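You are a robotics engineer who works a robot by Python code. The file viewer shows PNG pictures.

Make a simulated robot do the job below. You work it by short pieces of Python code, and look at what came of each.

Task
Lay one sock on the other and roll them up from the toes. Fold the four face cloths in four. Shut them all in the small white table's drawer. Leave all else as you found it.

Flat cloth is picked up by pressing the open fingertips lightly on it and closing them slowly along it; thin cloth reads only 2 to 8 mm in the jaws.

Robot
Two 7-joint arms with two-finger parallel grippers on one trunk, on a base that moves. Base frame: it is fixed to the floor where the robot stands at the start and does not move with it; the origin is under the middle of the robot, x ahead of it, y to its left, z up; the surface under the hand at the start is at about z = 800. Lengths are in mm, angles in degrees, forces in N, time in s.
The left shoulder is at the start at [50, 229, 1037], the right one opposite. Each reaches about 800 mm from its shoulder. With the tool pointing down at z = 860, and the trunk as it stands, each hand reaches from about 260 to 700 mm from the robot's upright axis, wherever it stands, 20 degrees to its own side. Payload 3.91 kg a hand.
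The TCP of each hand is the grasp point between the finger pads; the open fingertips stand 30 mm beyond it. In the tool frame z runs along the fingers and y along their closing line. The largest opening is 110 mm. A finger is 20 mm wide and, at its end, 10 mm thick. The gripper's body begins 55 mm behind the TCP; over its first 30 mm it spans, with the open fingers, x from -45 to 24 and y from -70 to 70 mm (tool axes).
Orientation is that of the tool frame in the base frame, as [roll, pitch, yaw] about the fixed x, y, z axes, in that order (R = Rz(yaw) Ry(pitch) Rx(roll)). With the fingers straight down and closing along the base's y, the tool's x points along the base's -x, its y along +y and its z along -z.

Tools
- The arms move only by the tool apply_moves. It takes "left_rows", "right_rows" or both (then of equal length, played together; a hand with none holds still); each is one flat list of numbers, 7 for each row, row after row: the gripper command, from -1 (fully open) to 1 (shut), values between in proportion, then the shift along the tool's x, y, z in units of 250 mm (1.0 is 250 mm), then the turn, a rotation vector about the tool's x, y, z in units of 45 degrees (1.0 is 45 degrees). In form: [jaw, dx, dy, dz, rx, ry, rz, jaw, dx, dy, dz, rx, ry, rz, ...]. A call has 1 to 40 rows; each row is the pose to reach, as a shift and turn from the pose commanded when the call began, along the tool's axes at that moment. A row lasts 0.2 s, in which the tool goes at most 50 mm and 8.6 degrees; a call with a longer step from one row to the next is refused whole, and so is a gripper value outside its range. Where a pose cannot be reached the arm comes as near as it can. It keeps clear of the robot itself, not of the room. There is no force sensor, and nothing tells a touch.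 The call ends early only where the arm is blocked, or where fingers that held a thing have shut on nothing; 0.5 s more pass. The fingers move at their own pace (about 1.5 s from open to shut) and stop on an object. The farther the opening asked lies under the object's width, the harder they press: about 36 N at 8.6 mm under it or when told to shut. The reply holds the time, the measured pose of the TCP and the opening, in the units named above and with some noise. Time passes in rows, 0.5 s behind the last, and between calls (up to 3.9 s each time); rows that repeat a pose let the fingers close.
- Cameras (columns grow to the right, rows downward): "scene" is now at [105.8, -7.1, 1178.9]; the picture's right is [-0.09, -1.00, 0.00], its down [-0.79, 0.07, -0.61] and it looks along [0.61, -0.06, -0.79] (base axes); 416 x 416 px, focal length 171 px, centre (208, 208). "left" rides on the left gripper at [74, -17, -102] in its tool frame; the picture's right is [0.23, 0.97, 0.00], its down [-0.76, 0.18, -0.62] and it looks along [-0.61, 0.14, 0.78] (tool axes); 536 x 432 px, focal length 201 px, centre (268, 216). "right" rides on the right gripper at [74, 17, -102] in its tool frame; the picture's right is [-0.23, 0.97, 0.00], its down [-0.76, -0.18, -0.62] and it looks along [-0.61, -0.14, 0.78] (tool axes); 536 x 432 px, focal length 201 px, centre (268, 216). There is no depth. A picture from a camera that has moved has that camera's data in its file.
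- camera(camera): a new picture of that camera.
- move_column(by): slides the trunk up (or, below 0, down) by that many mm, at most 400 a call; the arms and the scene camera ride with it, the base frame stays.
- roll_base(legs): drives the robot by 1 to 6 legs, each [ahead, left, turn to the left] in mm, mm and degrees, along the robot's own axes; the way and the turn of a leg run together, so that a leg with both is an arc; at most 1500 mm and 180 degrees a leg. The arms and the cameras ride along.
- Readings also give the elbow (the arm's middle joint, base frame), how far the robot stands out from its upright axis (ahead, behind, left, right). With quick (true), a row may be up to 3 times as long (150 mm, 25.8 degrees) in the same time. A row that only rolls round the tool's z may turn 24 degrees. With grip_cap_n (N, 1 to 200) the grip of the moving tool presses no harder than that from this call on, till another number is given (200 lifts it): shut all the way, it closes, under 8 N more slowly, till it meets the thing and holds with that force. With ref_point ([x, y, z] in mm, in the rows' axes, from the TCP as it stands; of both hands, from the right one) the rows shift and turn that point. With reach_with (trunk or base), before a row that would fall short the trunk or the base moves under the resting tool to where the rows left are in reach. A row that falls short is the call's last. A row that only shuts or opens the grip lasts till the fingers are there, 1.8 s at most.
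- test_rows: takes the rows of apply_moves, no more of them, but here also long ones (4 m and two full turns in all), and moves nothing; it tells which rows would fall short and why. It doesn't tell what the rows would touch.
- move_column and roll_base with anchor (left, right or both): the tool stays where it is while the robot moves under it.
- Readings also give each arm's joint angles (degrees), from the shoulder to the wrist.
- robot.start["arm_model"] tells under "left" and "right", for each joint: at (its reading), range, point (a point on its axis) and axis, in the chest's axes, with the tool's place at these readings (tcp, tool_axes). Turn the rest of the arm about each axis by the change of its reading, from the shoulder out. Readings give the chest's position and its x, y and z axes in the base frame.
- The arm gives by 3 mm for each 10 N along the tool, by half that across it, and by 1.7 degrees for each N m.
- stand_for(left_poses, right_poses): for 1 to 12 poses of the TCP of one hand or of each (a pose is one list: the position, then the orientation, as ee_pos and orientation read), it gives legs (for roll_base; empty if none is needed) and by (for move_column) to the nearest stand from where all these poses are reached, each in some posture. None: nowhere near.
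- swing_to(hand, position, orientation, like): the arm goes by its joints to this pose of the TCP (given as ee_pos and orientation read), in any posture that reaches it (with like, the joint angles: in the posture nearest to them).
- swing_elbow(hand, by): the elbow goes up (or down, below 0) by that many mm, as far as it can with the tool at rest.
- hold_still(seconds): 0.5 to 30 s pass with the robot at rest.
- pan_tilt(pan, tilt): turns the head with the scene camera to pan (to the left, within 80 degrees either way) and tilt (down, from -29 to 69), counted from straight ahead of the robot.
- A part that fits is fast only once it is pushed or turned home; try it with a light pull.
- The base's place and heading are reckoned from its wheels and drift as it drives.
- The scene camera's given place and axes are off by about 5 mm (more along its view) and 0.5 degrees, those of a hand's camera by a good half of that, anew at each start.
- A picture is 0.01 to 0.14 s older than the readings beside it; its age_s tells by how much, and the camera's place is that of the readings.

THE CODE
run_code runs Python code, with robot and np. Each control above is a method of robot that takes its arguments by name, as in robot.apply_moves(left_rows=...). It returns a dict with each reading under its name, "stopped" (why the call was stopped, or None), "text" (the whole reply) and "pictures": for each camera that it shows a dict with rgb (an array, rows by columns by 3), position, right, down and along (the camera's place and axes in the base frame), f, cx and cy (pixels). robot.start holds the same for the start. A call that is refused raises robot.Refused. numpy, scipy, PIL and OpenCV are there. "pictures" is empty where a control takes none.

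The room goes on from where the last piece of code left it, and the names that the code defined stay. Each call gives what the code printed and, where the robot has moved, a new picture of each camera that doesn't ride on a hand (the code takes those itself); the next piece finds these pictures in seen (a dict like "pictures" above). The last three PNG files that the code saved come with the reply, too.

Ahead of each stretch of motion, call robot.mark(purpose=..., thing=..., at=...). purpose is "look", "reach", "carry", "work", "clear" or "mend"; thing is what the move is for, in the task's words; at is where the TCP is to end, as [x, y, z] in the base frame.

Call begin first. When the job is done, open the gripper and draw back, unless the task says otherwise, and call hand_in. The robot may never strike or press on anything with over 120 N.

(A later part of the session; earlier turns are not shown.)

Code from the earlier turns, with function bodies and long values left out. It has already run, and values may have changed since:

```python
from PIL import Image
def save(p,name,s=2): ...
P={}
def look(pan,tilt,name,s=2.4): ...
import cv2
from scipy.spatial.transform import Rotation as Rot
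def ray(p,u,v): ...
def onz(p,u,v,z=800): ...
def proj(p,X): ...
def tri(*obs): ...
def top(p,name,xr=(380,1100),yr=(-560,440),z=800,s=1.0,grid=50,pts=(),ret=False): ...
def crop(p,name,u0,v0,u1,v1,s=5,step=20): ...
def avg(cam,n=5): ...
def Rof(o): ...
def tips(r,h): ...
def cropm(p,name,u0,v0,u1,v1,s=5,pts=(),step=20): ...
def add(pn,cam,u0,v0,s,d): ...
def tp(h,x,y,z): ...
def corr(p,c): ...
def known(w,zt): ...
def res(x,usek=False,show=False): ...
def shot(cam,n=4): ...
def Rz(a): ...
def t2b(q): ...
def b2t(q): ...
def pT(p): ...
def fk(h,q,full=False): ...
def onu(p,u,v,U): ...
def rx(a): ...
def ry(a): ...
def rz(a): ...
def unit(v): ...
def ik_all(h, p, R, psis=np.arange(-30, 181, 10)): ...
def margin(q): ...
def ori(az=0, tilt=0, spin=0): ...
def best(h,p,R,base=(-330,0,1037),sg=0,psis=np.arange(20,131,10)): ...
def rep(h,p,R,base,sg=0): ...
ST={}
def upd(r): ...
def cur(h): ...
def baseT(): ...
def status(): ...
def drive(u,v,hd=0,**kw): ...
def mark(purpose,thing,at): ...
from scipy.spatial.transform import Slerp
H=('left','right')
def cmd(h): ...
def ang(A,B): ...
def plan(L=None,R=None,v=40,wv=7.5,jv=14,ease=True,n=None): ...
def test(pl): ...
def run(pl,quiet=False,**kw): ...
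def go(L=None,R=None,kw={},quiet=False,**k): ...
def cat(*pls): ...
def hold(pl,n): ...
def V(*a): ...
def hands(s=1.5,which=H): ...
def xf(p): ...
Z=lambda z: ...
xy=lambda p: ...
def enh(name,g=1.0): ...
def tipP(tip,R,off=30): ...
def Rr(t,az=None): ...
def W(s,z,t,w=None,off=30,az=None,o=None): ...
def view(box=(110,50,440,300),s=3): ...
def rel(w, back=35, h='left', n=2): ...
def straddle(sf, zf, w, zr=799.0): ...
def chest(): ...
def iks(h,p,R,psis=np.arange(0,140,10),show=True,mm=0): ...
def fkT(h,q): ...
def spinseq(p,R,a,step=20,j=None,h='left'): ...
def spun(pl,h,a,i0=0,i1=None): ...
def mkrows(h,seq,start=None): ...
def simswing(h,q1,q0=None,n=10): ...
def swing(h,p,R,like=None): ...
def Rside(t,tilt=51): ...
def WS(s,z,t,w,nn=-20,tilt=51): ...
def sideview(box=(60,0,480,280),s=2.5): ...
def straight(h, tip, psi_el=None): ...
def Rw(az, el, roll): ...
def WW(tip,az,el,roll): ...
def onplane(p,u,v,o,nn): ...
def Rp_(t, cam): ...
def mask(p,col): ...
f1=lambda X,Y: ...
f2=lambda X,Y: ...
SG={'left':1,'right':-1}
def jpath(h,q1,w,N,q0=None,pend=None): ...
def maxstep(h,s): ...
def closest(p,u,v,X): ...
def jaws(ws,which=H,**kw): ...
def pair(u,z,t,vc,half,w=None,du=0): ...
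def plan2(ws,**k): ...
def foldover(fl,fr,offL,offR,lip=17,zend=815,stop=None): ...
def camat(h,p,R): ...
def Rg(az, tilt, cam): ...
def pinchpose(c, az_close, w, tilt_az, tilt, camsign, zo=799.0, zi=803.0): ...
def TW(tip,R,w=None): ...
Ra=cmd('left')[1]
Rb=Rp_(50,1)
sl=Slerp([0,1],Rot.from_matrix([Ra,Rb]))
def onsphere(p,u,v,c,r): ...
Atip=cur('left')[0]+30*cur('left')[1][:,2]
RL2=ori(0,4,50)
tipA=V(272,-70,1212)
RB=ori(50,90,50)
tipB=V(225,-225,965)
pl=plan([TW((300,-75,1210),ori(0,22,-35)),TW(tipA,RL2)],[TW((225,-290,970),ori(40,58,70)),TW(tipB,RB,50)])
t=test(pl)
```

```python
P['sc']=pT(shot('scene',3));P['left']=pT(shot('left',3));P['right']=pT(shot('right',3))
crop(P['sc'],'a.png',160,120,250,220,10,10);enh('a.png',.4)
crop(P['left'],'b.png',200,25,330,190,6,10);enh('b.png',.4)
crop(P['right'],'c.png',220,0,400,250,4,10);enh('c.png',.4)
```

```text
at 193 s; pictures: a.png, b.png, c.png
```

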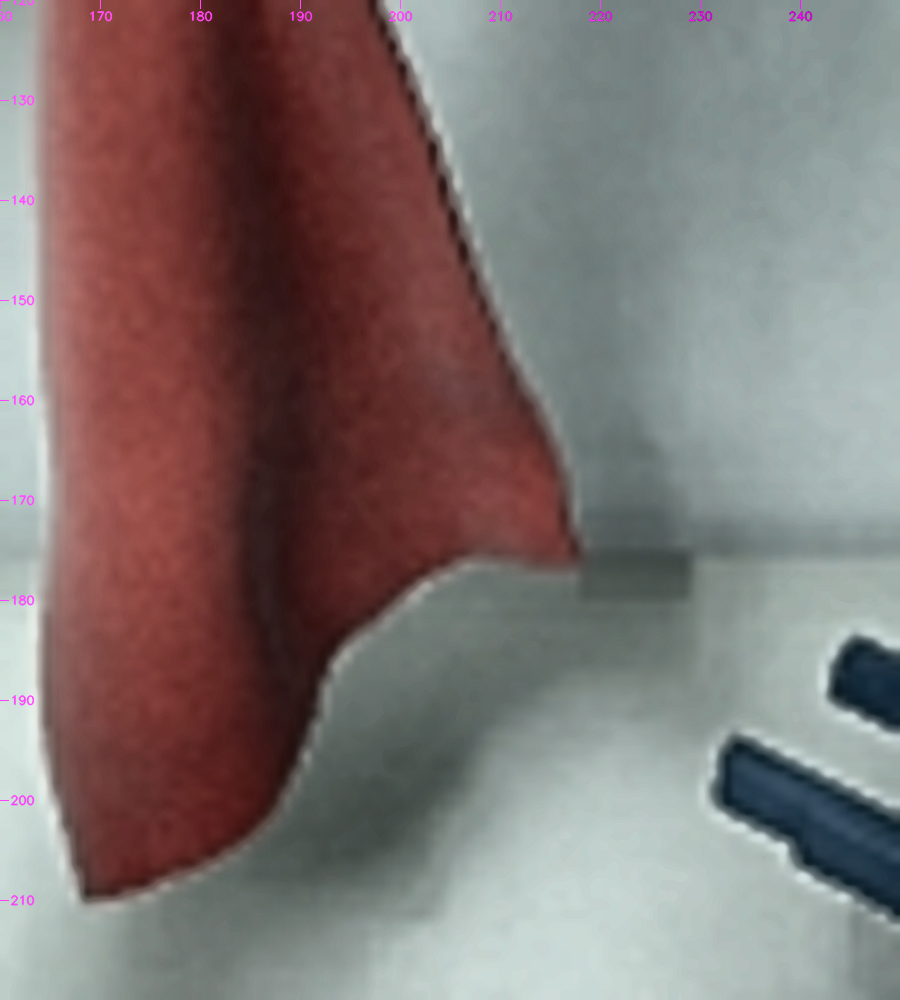

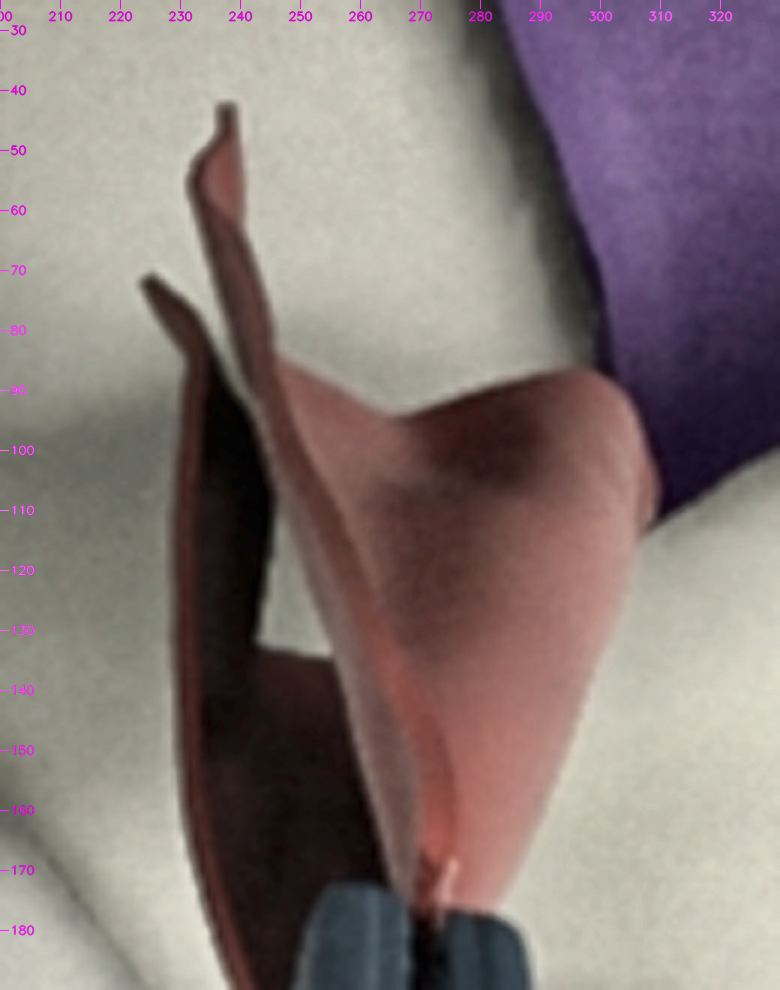

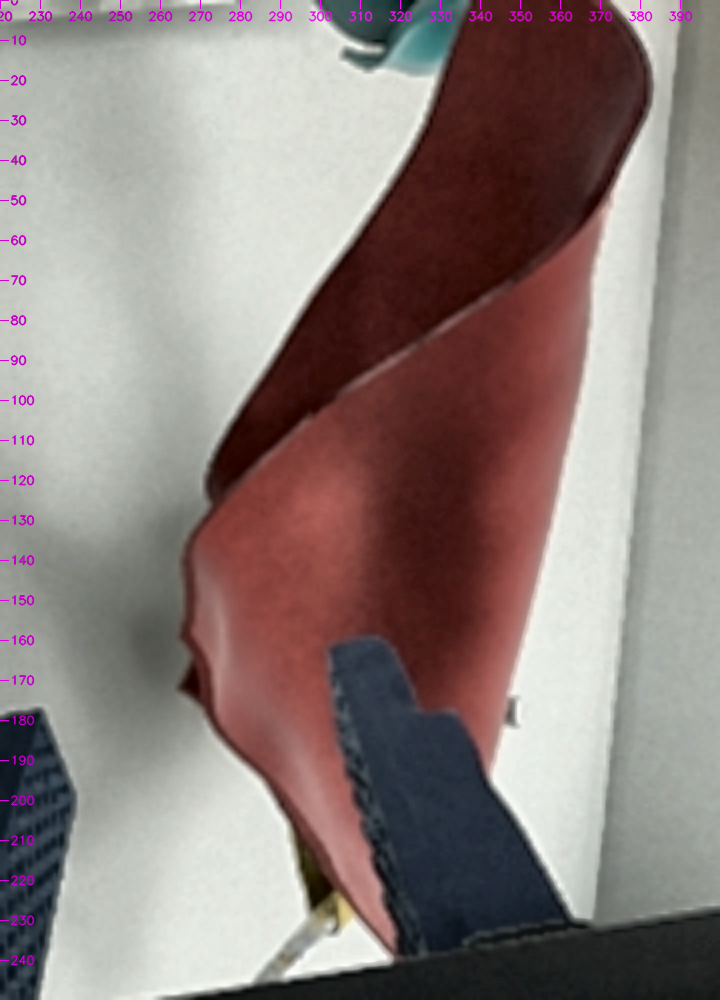

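```python
Dp,e=tri((P['left'],237.7,42.2),(P['sc'],218.3,176.5),(P['right'],265.5,159));print('D',Dp,e)
Bp_,e=tri((P['left'],224,71),(P['right'],264.5,172));print('B',Bp_,e)
Atip=cur('left')[0]+30*cur('left')[1][:,2];print(Atip,np.linalg.norm(Dp-Atip),np.linalg.norm(Bp_-Atip))
print('D edges'); 
for uv,z in(((240,60),Dp[2]-12),((246,84),Dp[2]-28),((266,94),Dp[2]-45),((297,87),Dp[2]-70)): print(onz(P['left'],*uv,z))
print('up',onz(P['left'],232,55,Dp[2]+25),onz(P['left'],237,78,Dp[2]+60))
print('B edges',onz(P['left'],234,79,Bp_[2]-6),onz(P['left'],243,96,Bp_[2]-20),onz(P['left'],243,130,Bp_[2]-50),'up',onz(P['left'],231,85,Bp_[2]+25),onz(P['left'],229,120,Bp_[2]+90))
top(P['left'],'a.png',(170,370),(-220,0),Bp_[2],4,25,pts=[Dp,Bp_])
```

```text
D [ 281.9 -169.9  976.9] [2.4, 2.4, 1.7]
B [ 311.3 -149.1 1009.9] [0.5, 0.5]
[ 271.9  -69.7 1211.7] 255.43946856995157 220.3931713000839
D edges
[ 293.6 -151.2  964.9]
[ 304.3 -120.6  948.9]
[283.5 -91.1 931.9]
[231.  -72.8 906.9]
up [ 294.  -159.2 1001.9] [ 294.3 -135.1 1036.9]
B edges [ 305.8 -135.7 1003.9] [ 308.6 -111.2  989.9] [344.1 -62.3 959.9] up [ 305.8 -132.3 1034.9] [ 310.4 -106.5 1099.9]
at 193 s; pictures: a.png
```

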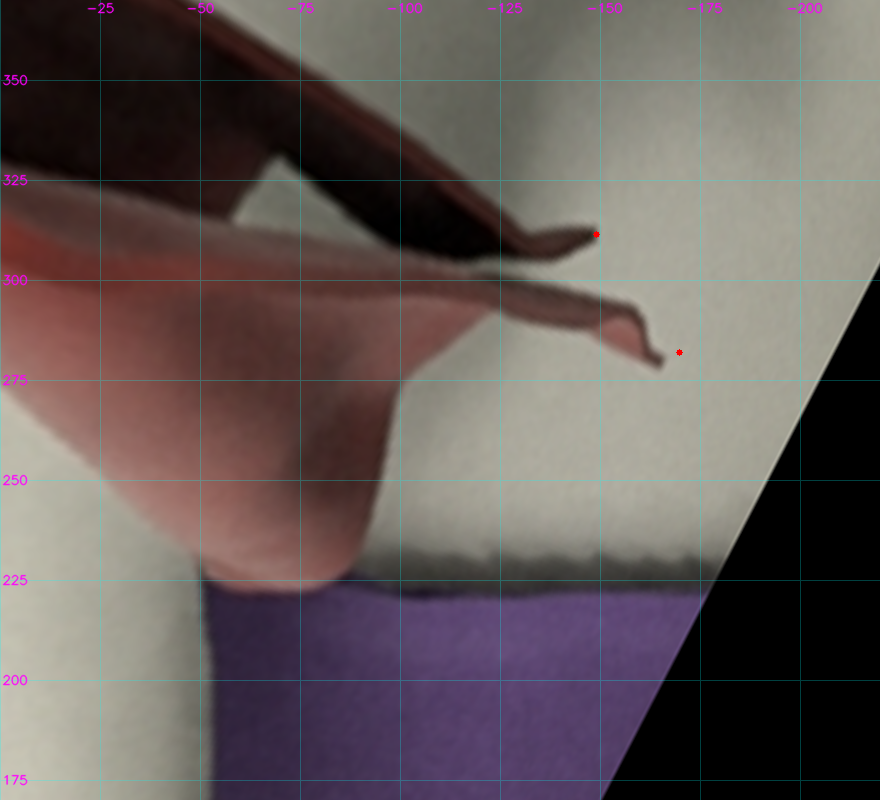

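```python
RB=ori(95,70,95)
pl=plan(R=[TW((290,-240,975),ori(75,80,75),46),TW((333,-205,986),RB,44),TW((331,-163,985),RB,44)],v=[35,30,18]);t=test(pl)
if 'every row' in t['text']:
    mark('reach','red face cloth',[318,-150,1025]);run(pl)
    P['left']=pT(shot('left',3));P['right']=pT(shot('right',3))
    crop(P['left'],'b.png',130,0,330,190,5,10);enh('b.png',.4)
    crop(P['right'],'c.png',180,40,400,260,4,10);enh('c.png',.4)
```

```text
10 rows: every row is in reach
right [ 332.8 -191.6  995.3] err [-0.6 -0.5  0. ] 0.1deg w 45.6 q [  92   28 -108   58   -4   63   84]
at 195 s; pictures: scene, b.png, c.png
```

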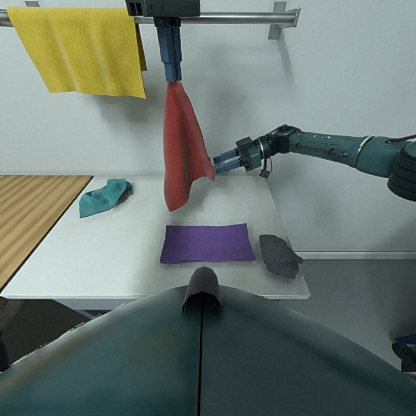

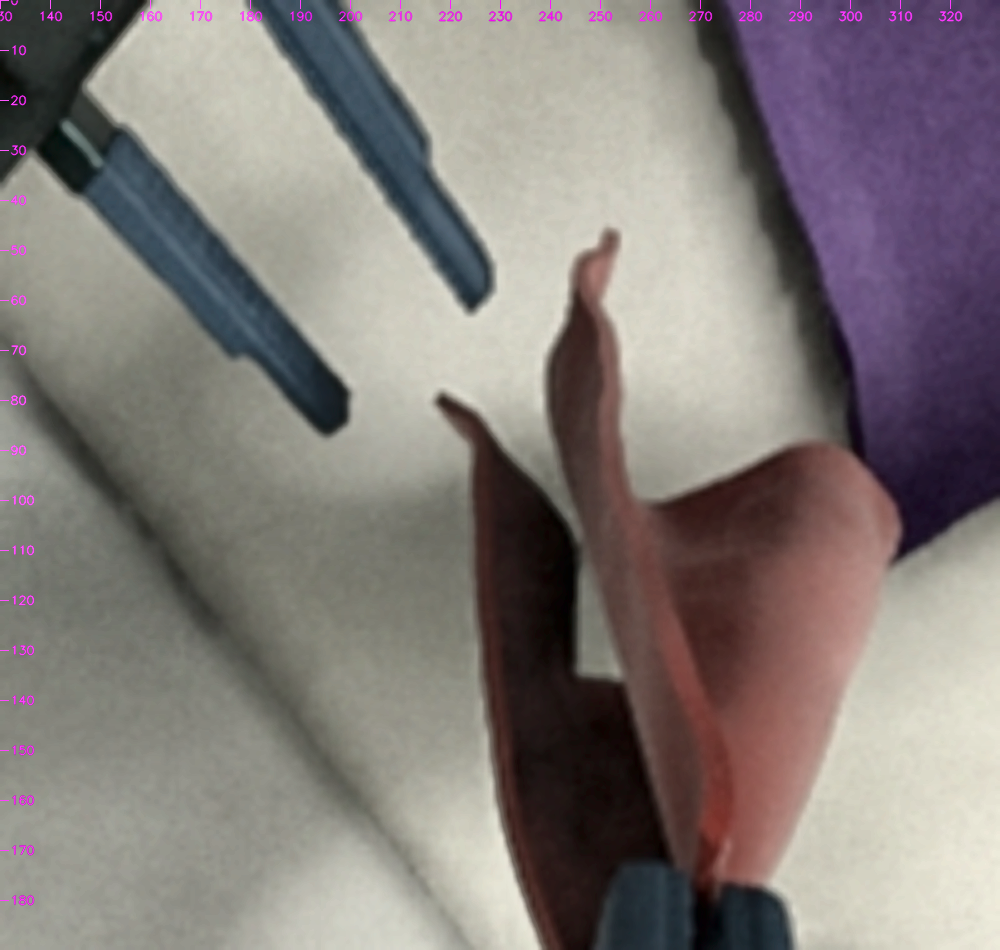

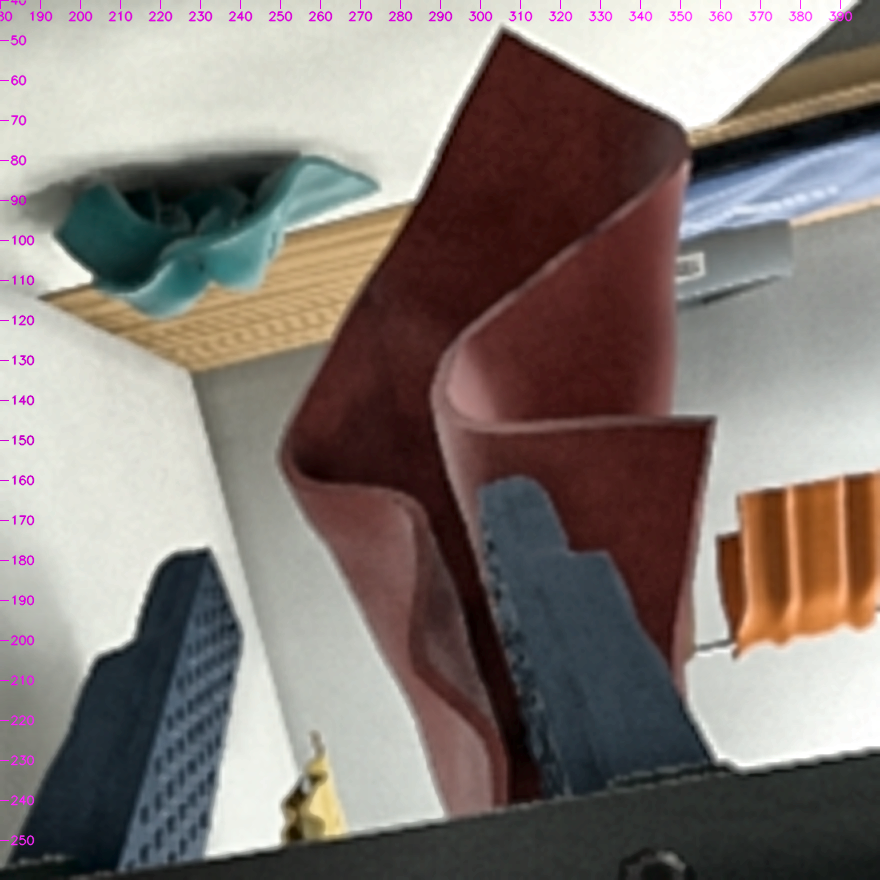

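```python
ims=[];LS=[];RS=[]
for i in range(4):
    a=pT(shot('left',1));b=pT(shot('right',1));LS.append(a);RS.append(b)
    ims.append(np.concatenate([cv2.resize(a['rgb'][20:150,180:290],None,fx=2.4,fy=2.4,interpolation=cv2.INTER_CUBIC),cv2.resize(b['rgb'][110:260,240:350],None,fx=2.4,fy=2.4,interpolation=cv2.INTER_CUBIC)],0))
Image.fromarray(np.concatenate(ims,1)).save('a.png');enh('a.png',.4)
crop(LS[-1],'b.png',130,0,330,190,5,10);enh('b.png',.4)
crop(RS[-1],'c.png',180,40,400,260,4,10);enh('c.png',.4)
```

```text
at 195 s; pictures: a.png, b.png, c.png
```

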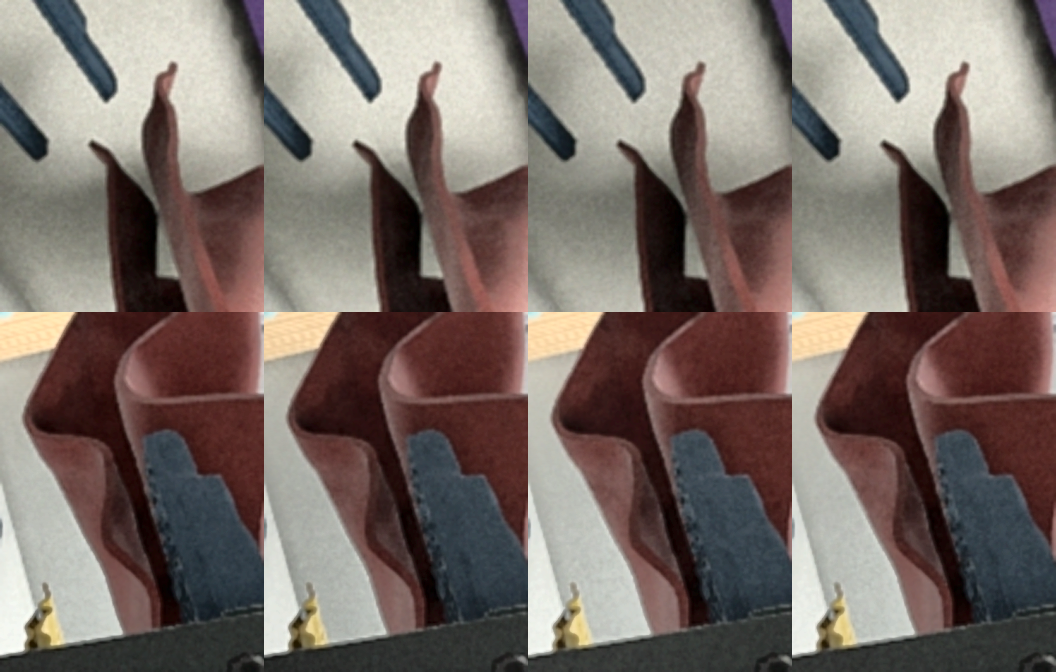

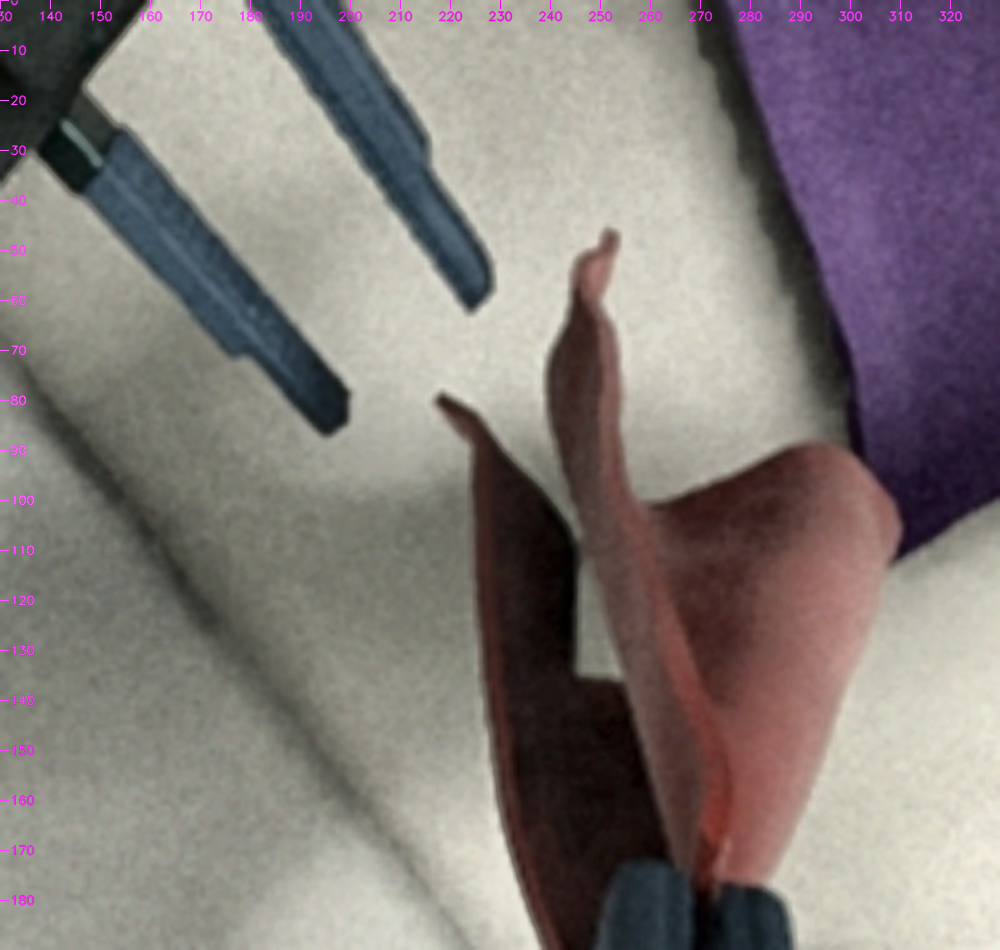

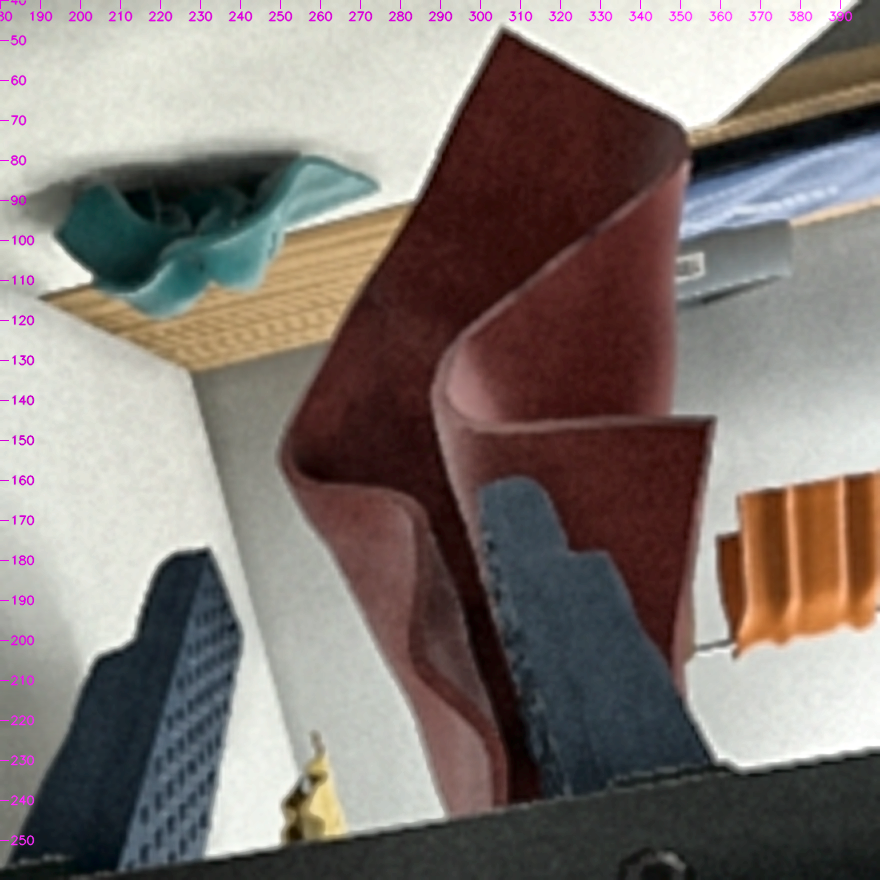

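```python
Lp,Rp2=LS[-1],RS[-1]
B2,e=tri((Lp,217.5,79),(Rp2,283,207));print('B',B2,e)
print('D',tri((Lp,252.5,46),(Rp2,358.5,144.5)),'C',onz(Rp2,305.5,47,850))
print('bc',tri((Lp,245,110),(Rp2,282,167)),tri((Lp,245,135),(Rp2,251,155)),'ab',tri((Lp,225,92),(Rp2,304,228)))
TRt=[b2t(q) for q in tips(ST,'right')]
cropm(Lp,'b.png',130,0,330,190,5,TRt,10);print(np.array(TRt))
```

```text
B [ 324.5 -146.2 1009.9] [0.5, 0.5]
D (array([ 265.7, -157.1,  973.5]), [2.4, 2.4]) C [249.6   7.6 850. ]
bc (array([316.4, -92.5, 983. ]), [1.2, 1.2]) (array([345.5, -54. , 963.8]), [1.2, 1.2]) ab (array([ 311.8, -129.6, 1040.4]), [3.8, 3.8])
[[ 352.8 -158.1  994.4]
 [ 362.7 -157.3  994.4]
 [ 353.3 -165.   975.6]
 [ 363.3 -164.1  975.6]
 [ 307.3 -162.1  994.5]
 [ 297.4 -163.   994.5]
 [ 307.9 -168.9  975.7]
 [ 298.  -169.8  975.7]]
at 195 s; pictures: b.png
```

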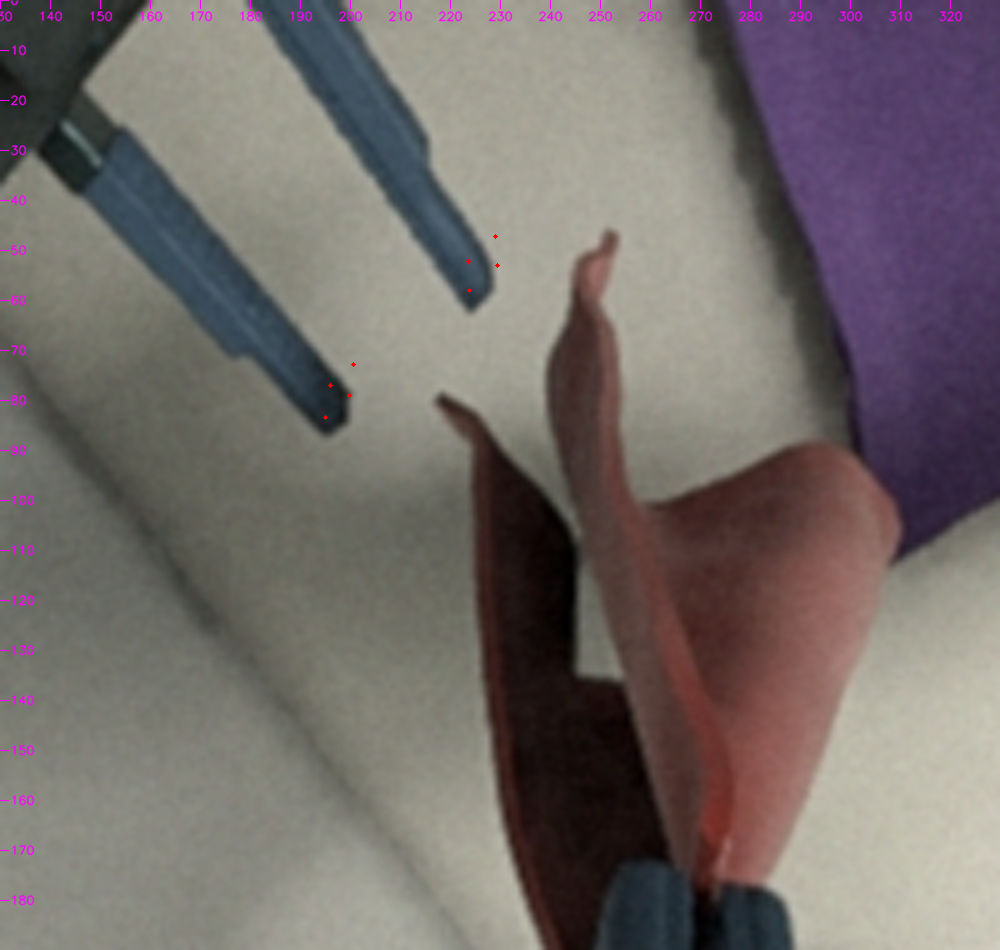

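```python
go(R=[TW((326,-150,996),RB),TW((324,-126,1013),RB)],v=14)
P['left']=pT(shot('left',2));P['right']=pT(shot('right',2))
crop(P['left'],'b.png',130,0,330,190,5,10);enh('b.png',.4)
crop(P['right'],'c.png',180,40,400,260,4,10);enh('c.png',.4)
```

```text
right [ 325.9 -154.9 1023.6] err [-0.6 -0.8  0.3] 0.1deg w 45.6 q [  95   25 -108   61   -5   59   89]
at 197 s; pictures: scene, b.png, c.png
```

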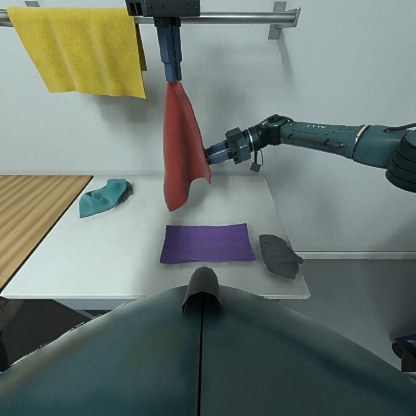

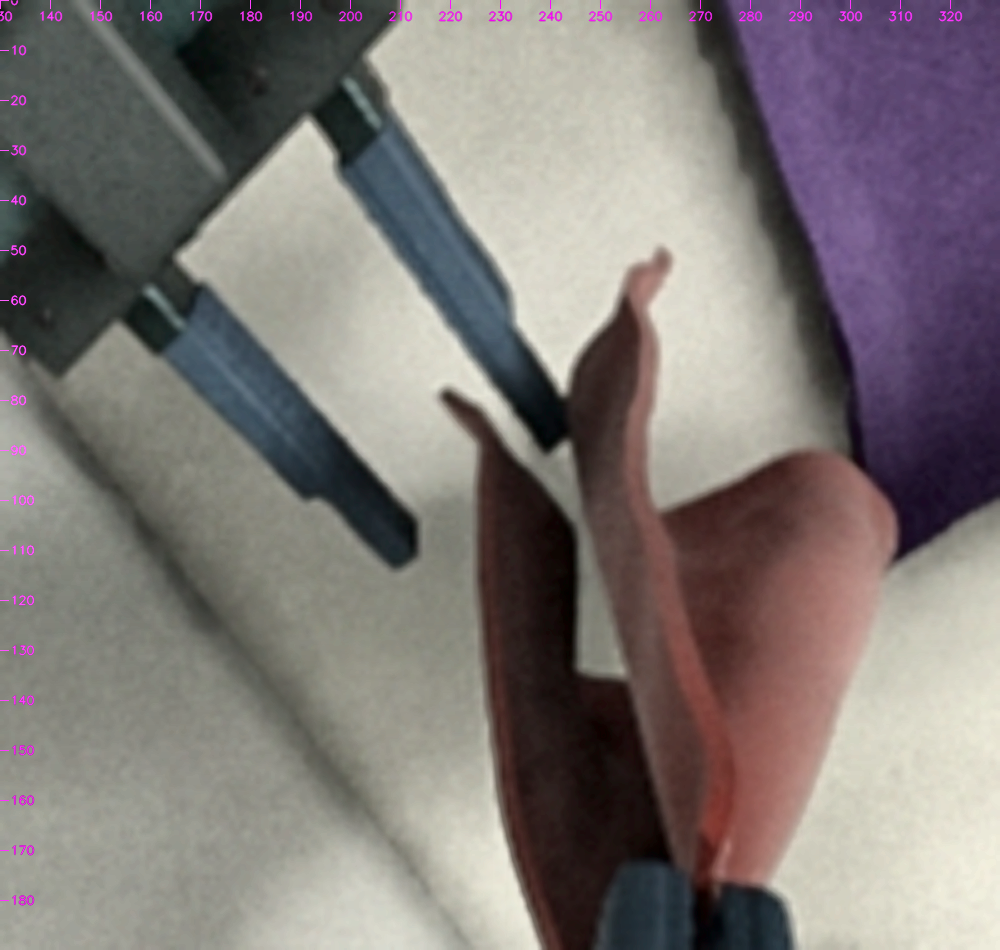

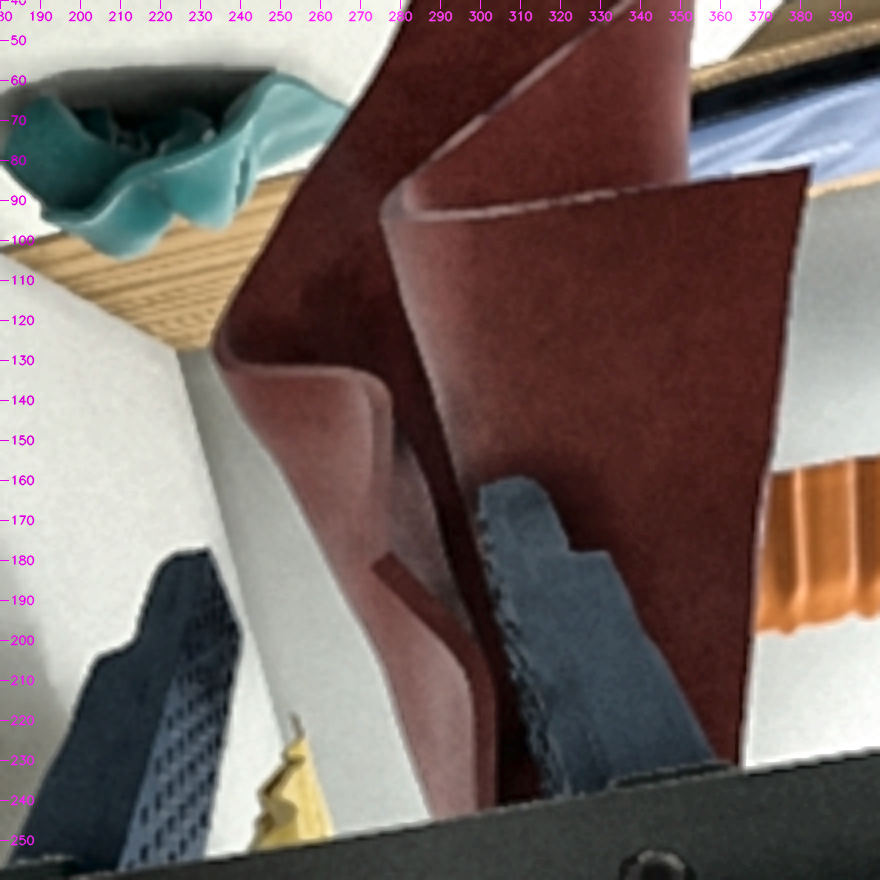

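```python
p,R=cmd('right')
run({'right':[(p+V(-2,0,0),R,30),(p+V(-4,0,0),R,16),(p+V(-5,0,0),R,0),(p+V(-5,0,0),R,0)]})
def slerp(A,B,a): return Slerp([0,1],Rot.from_matrix([A,B]))(a).as_matrix()
vc,hf=-140,112
RL0=cmd('left')[1];RR0=cmd('right')[1];eL,eR=pair(250,1085,10,vc,hf)
pl=plan([TW((265,-55,1165),slerp(RL0,eL[1],.5)),eL],[TW((290,-195,1040),slerp(RR0,eR[1],.5)),eR],wv=8)
fold=[pair(262,1058,10,vc,hf+4),pair(305,1015,18,vc,hf+4),pair(360,962,28,vc,hf+4),pair(412,912,35,vc,hf+4),pair(370,912,33,vc,hf+4),pair(320,893,30,vc,hf+4),pair(278,853,28,vc,hf+4),pair(260,813,28,vc,hf+4)]
t=test(cat(pl,{h:[(*w[i][:2],0) for w in fold] for i,h in enumerate(H)}))
```

```text
right [ 321.5 -154.9 1023.3] err [ 0.1 -0.8  0. ] 0.1deg w 2.8 q [  95   26 -108   63   -5   58   89]
27 rows: every row is in reach
at 199 s; pictures: scene
```

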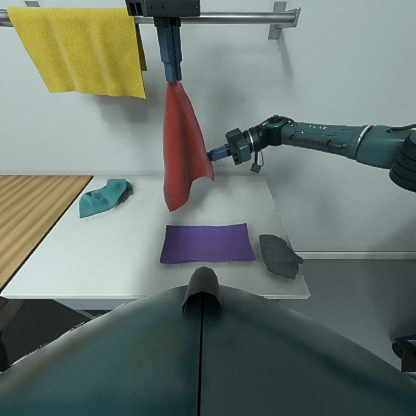

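```python
eL,eR=pair(262,1105,10,vc,hf)
pl=plan([TW((268,-52,1185),slerp(RL0,eL[1],.5)),eL],[TW((295,-195,1085),slerp(RR0,eR[1],.5)),eR],wv=8)
t=test(pl)
if 'every row' in t['text']:
    mark('work','red face cloth',eR[0]);run(pl)
    P['sc']=pT(shot('scene',4));crop(P['sc'],'b.png',110,60,310,260,5);enh('b.png',.3)
    hands(1.5)
```

```text
19 rows: every row is in reach
left [ 256.5  -27.9 1135.5] err [-0.3  0.1  1. ] 0.3deg w 3.6 q [114  26 -89  82 102 -99 -33]
right [ 256.1 -253.5 1133.9] err [-0.7 -1.5 -0.6] 0.1deg w 2.8 q [ 139   20 -128   83  -50   76  136]
at 205 s; pictures: scene, b.png, h.png
```

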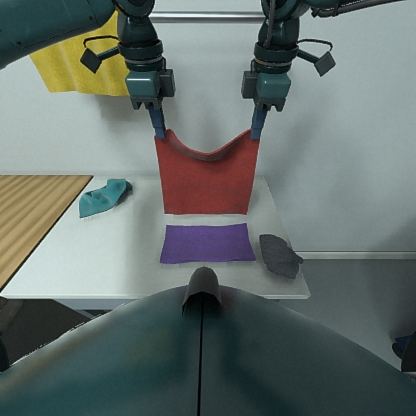

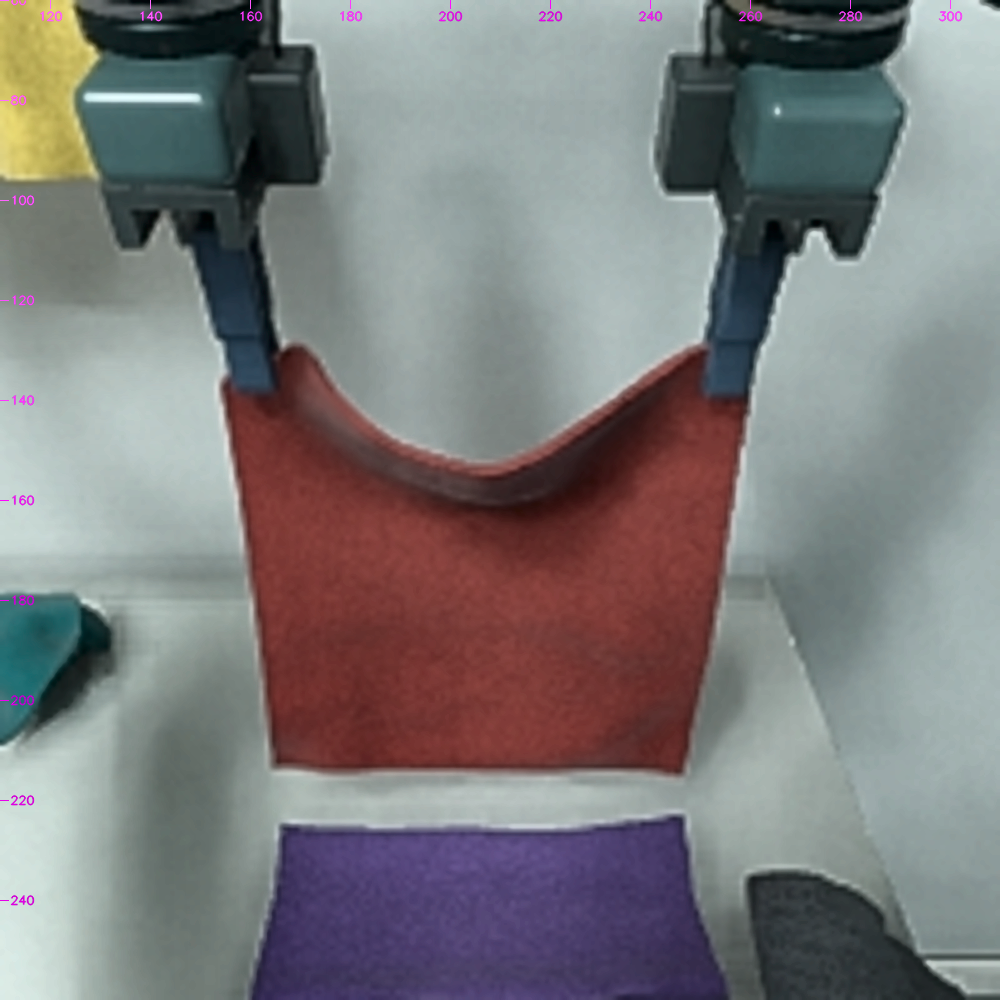

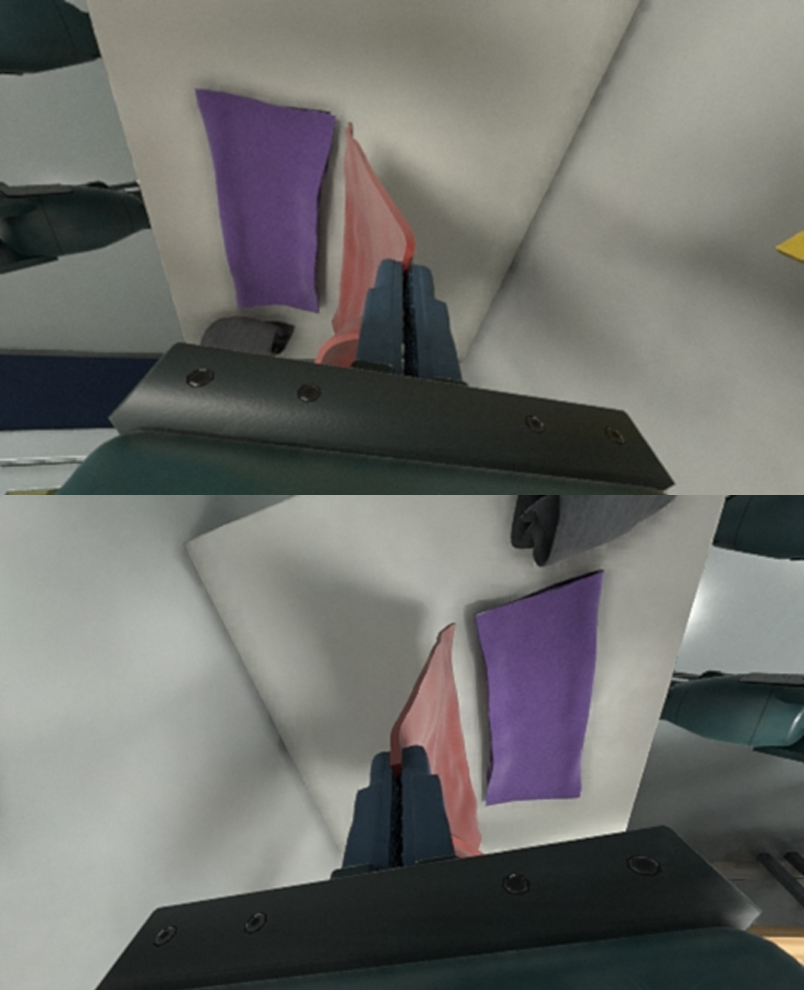

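```python
bl=tri((P['left'],350/1.5,122/1.5),(P['sc'],110+272/5,60+768/5));br=tri((P['right'],454/1.5,128/1.5),(P['sc'],110+685/5,60+775/5));print(bl,br)
print('purple far',onz(P['left'],335/1.5,116/1.5,806),onz(P['right'],476/1.5,120/1.5,812))
print('top corners',onu(P['sc'],110+222/5,60+382/5,262),onu(P['sc'],110+748/5,60+395/5,262),'fingers',onu(P['sc'],110+253/5,60+391/5,252),onu(P['sc'],110+725/5,60+395/5,252))
pts=[(222,380),(290,345),(330,380),(380,435),(440,465),(490,470),(550,450),(620,400),(700,347),(750,345)]
q=np.array([onu(P['sc'],110+x/5,60+y/5,255) for x,y in pts]);print(np.linalg.norm(np.diff(q,axis=0),axis=1).sum())
```

```text
(array([240.5,   3.9, 853.5]), [1.4, 1.4]) (array([ 244.8, -272.9,  843.6]), [0.6, 0.6])
purple far [226.2  -0.6 806. ] [ 221.9 -270.6  812. ]
top corners [ 262.   -11.3 1102.3] [ 262.  -264.8 1097.2] fingers [ 252.   -28.2 1102.3] [ 252.  -250.9 1101.5]
291.1258435271629
at 205 s; pictures: none, as the robot has not moved
```

```python
vc,hf=-138,125
pl=plan2([pair(266,1070,10,vc,hf),pair(287,1043,12,vc,hf),pair(329,1003,20,vc,hf),pair(384,953,29,vc,hf),pair(430,908,35,vc,hf)],v=24)
fold=[pair(380,912,33,vc,hf),pair(330,893,30,vc,hf),pair(288,853,28,vc,hf),pair(270,813,28,vc,hf)]
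t=test(cat(pl,{h:[(*w[i][:2],0) for w in fold] for i,h in enumerate(H)}))
if 'every row' in t['text']:
    run(pl)
    P['sc']=pT(shot('scene',4));top(P['sc'],'b.png',(150,480),(-330,50),801,2.5,25)
    hands(1.5)
```

```text
17 rows: every row is in reach
left [412.  -13.1 932.8] err [-0.8 -0.1  0.2] 0.1deg w 3.6 q [  93   23 -102   71   66  -59  -32]
right [ 412.2 -263.7  932. ] err [-0.6 -0.7 -0.6] 0.0deg w 2.8 q [ 105   19 -123   72 -100   47  153]
at 209 s; pictures: scene, b.png, h.png
```

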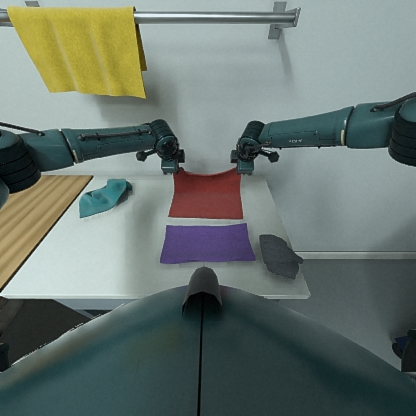

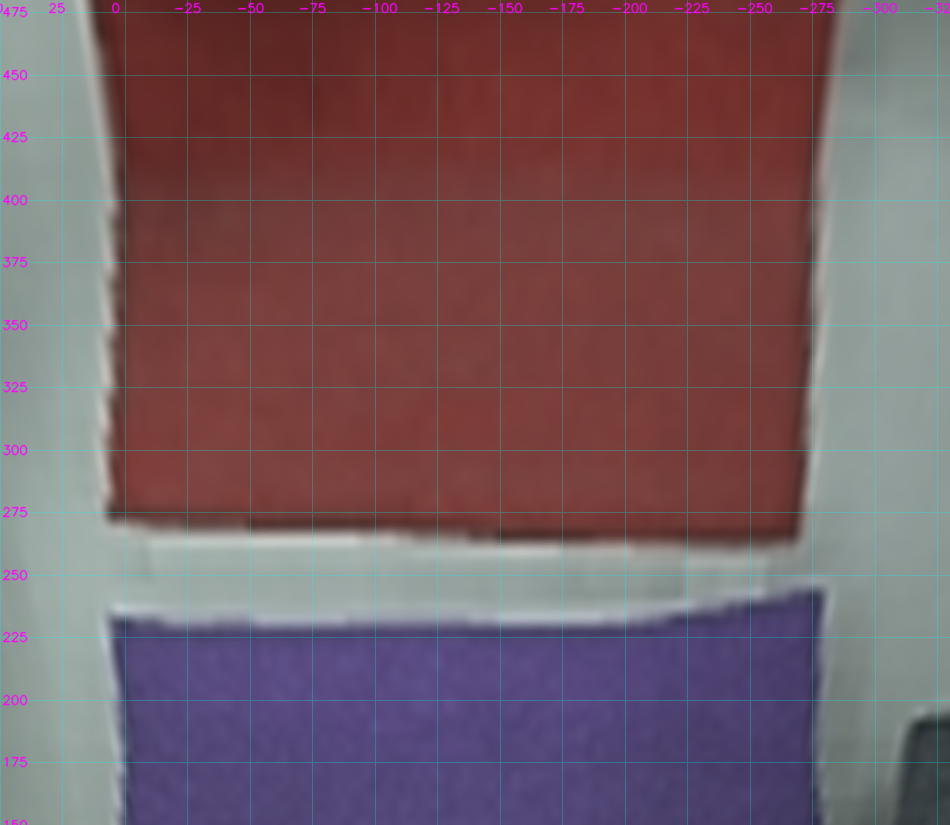

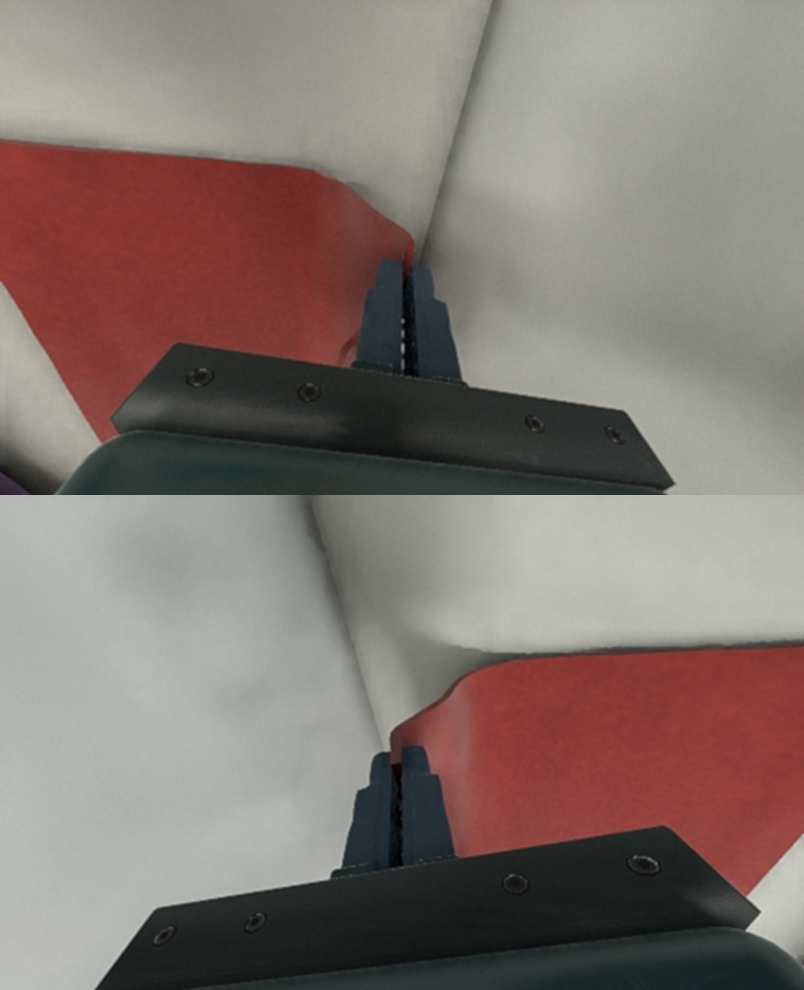

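```python
crop(P['sc'],'b.png',145,145,270,230,8,10);enh('b.png',.3)
```

```text
at 209 s; pictures: b.png
```

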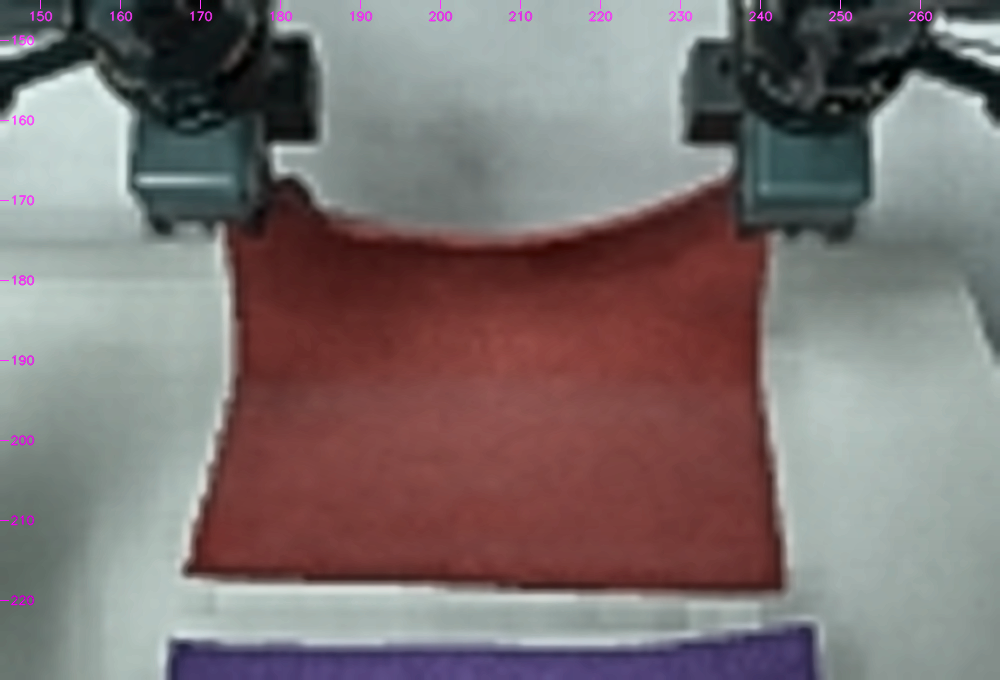

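```python
def foldpath(cl,cr,offs,lips,sgn,tilts):
    # cl,cr: lower corners; sgn=+1: the hands travel toward +u
    ws={h:[] for h in H}
    for h,c,off,lip in zip(H,(cl,cr),offs,lips):
        p0=cmd(h)[0]+30*cmd(h)[1][:,2];ve=c[1]-SG[h]*off;ue=c[0]-sgn*lip
        for (du,z,a),t in zip(((-108,910,.5),(-58,893,.9),(-17,856,1),(-1,828,1)),tilts):
            R=Rp_(t,SG[h]);ws[h].append((tipP(V(ue+sgn*du,p0[1]+(ve-p0[1])*a,z),R),R))
    return ws
ws=foldpath(V(269,7,0),V(259,-269,0),(11,10),(22,21),-1,(32,28,26,26))
pl=plan(ws['left'],ws['right'],v=[30,28,24,16]);t=test(pl)
if 'every row' in t['text']:
    run(pl);hands(1.7)
    P['sc']=pT(shot('scene',4));crop(P['sc'],'b.png',135,145,280,240,7,10);enh('b.png',.3)
```

```text
9 rows: every row is in reach
left [278.9  -4.2 854.8] err [ 0.  -0.2 -0.2] 0.1deg w 3.6 q [  90   34 -107  100   60  -65  -14]
right [ 267.4 -259.2  854.9] err [-0.4 -0.2 -0.1] 0.2deg w 2.8 q [  94   32 -113  103 -119   62  172]
at 211 s; pictures: scene, h.png, b.png
```

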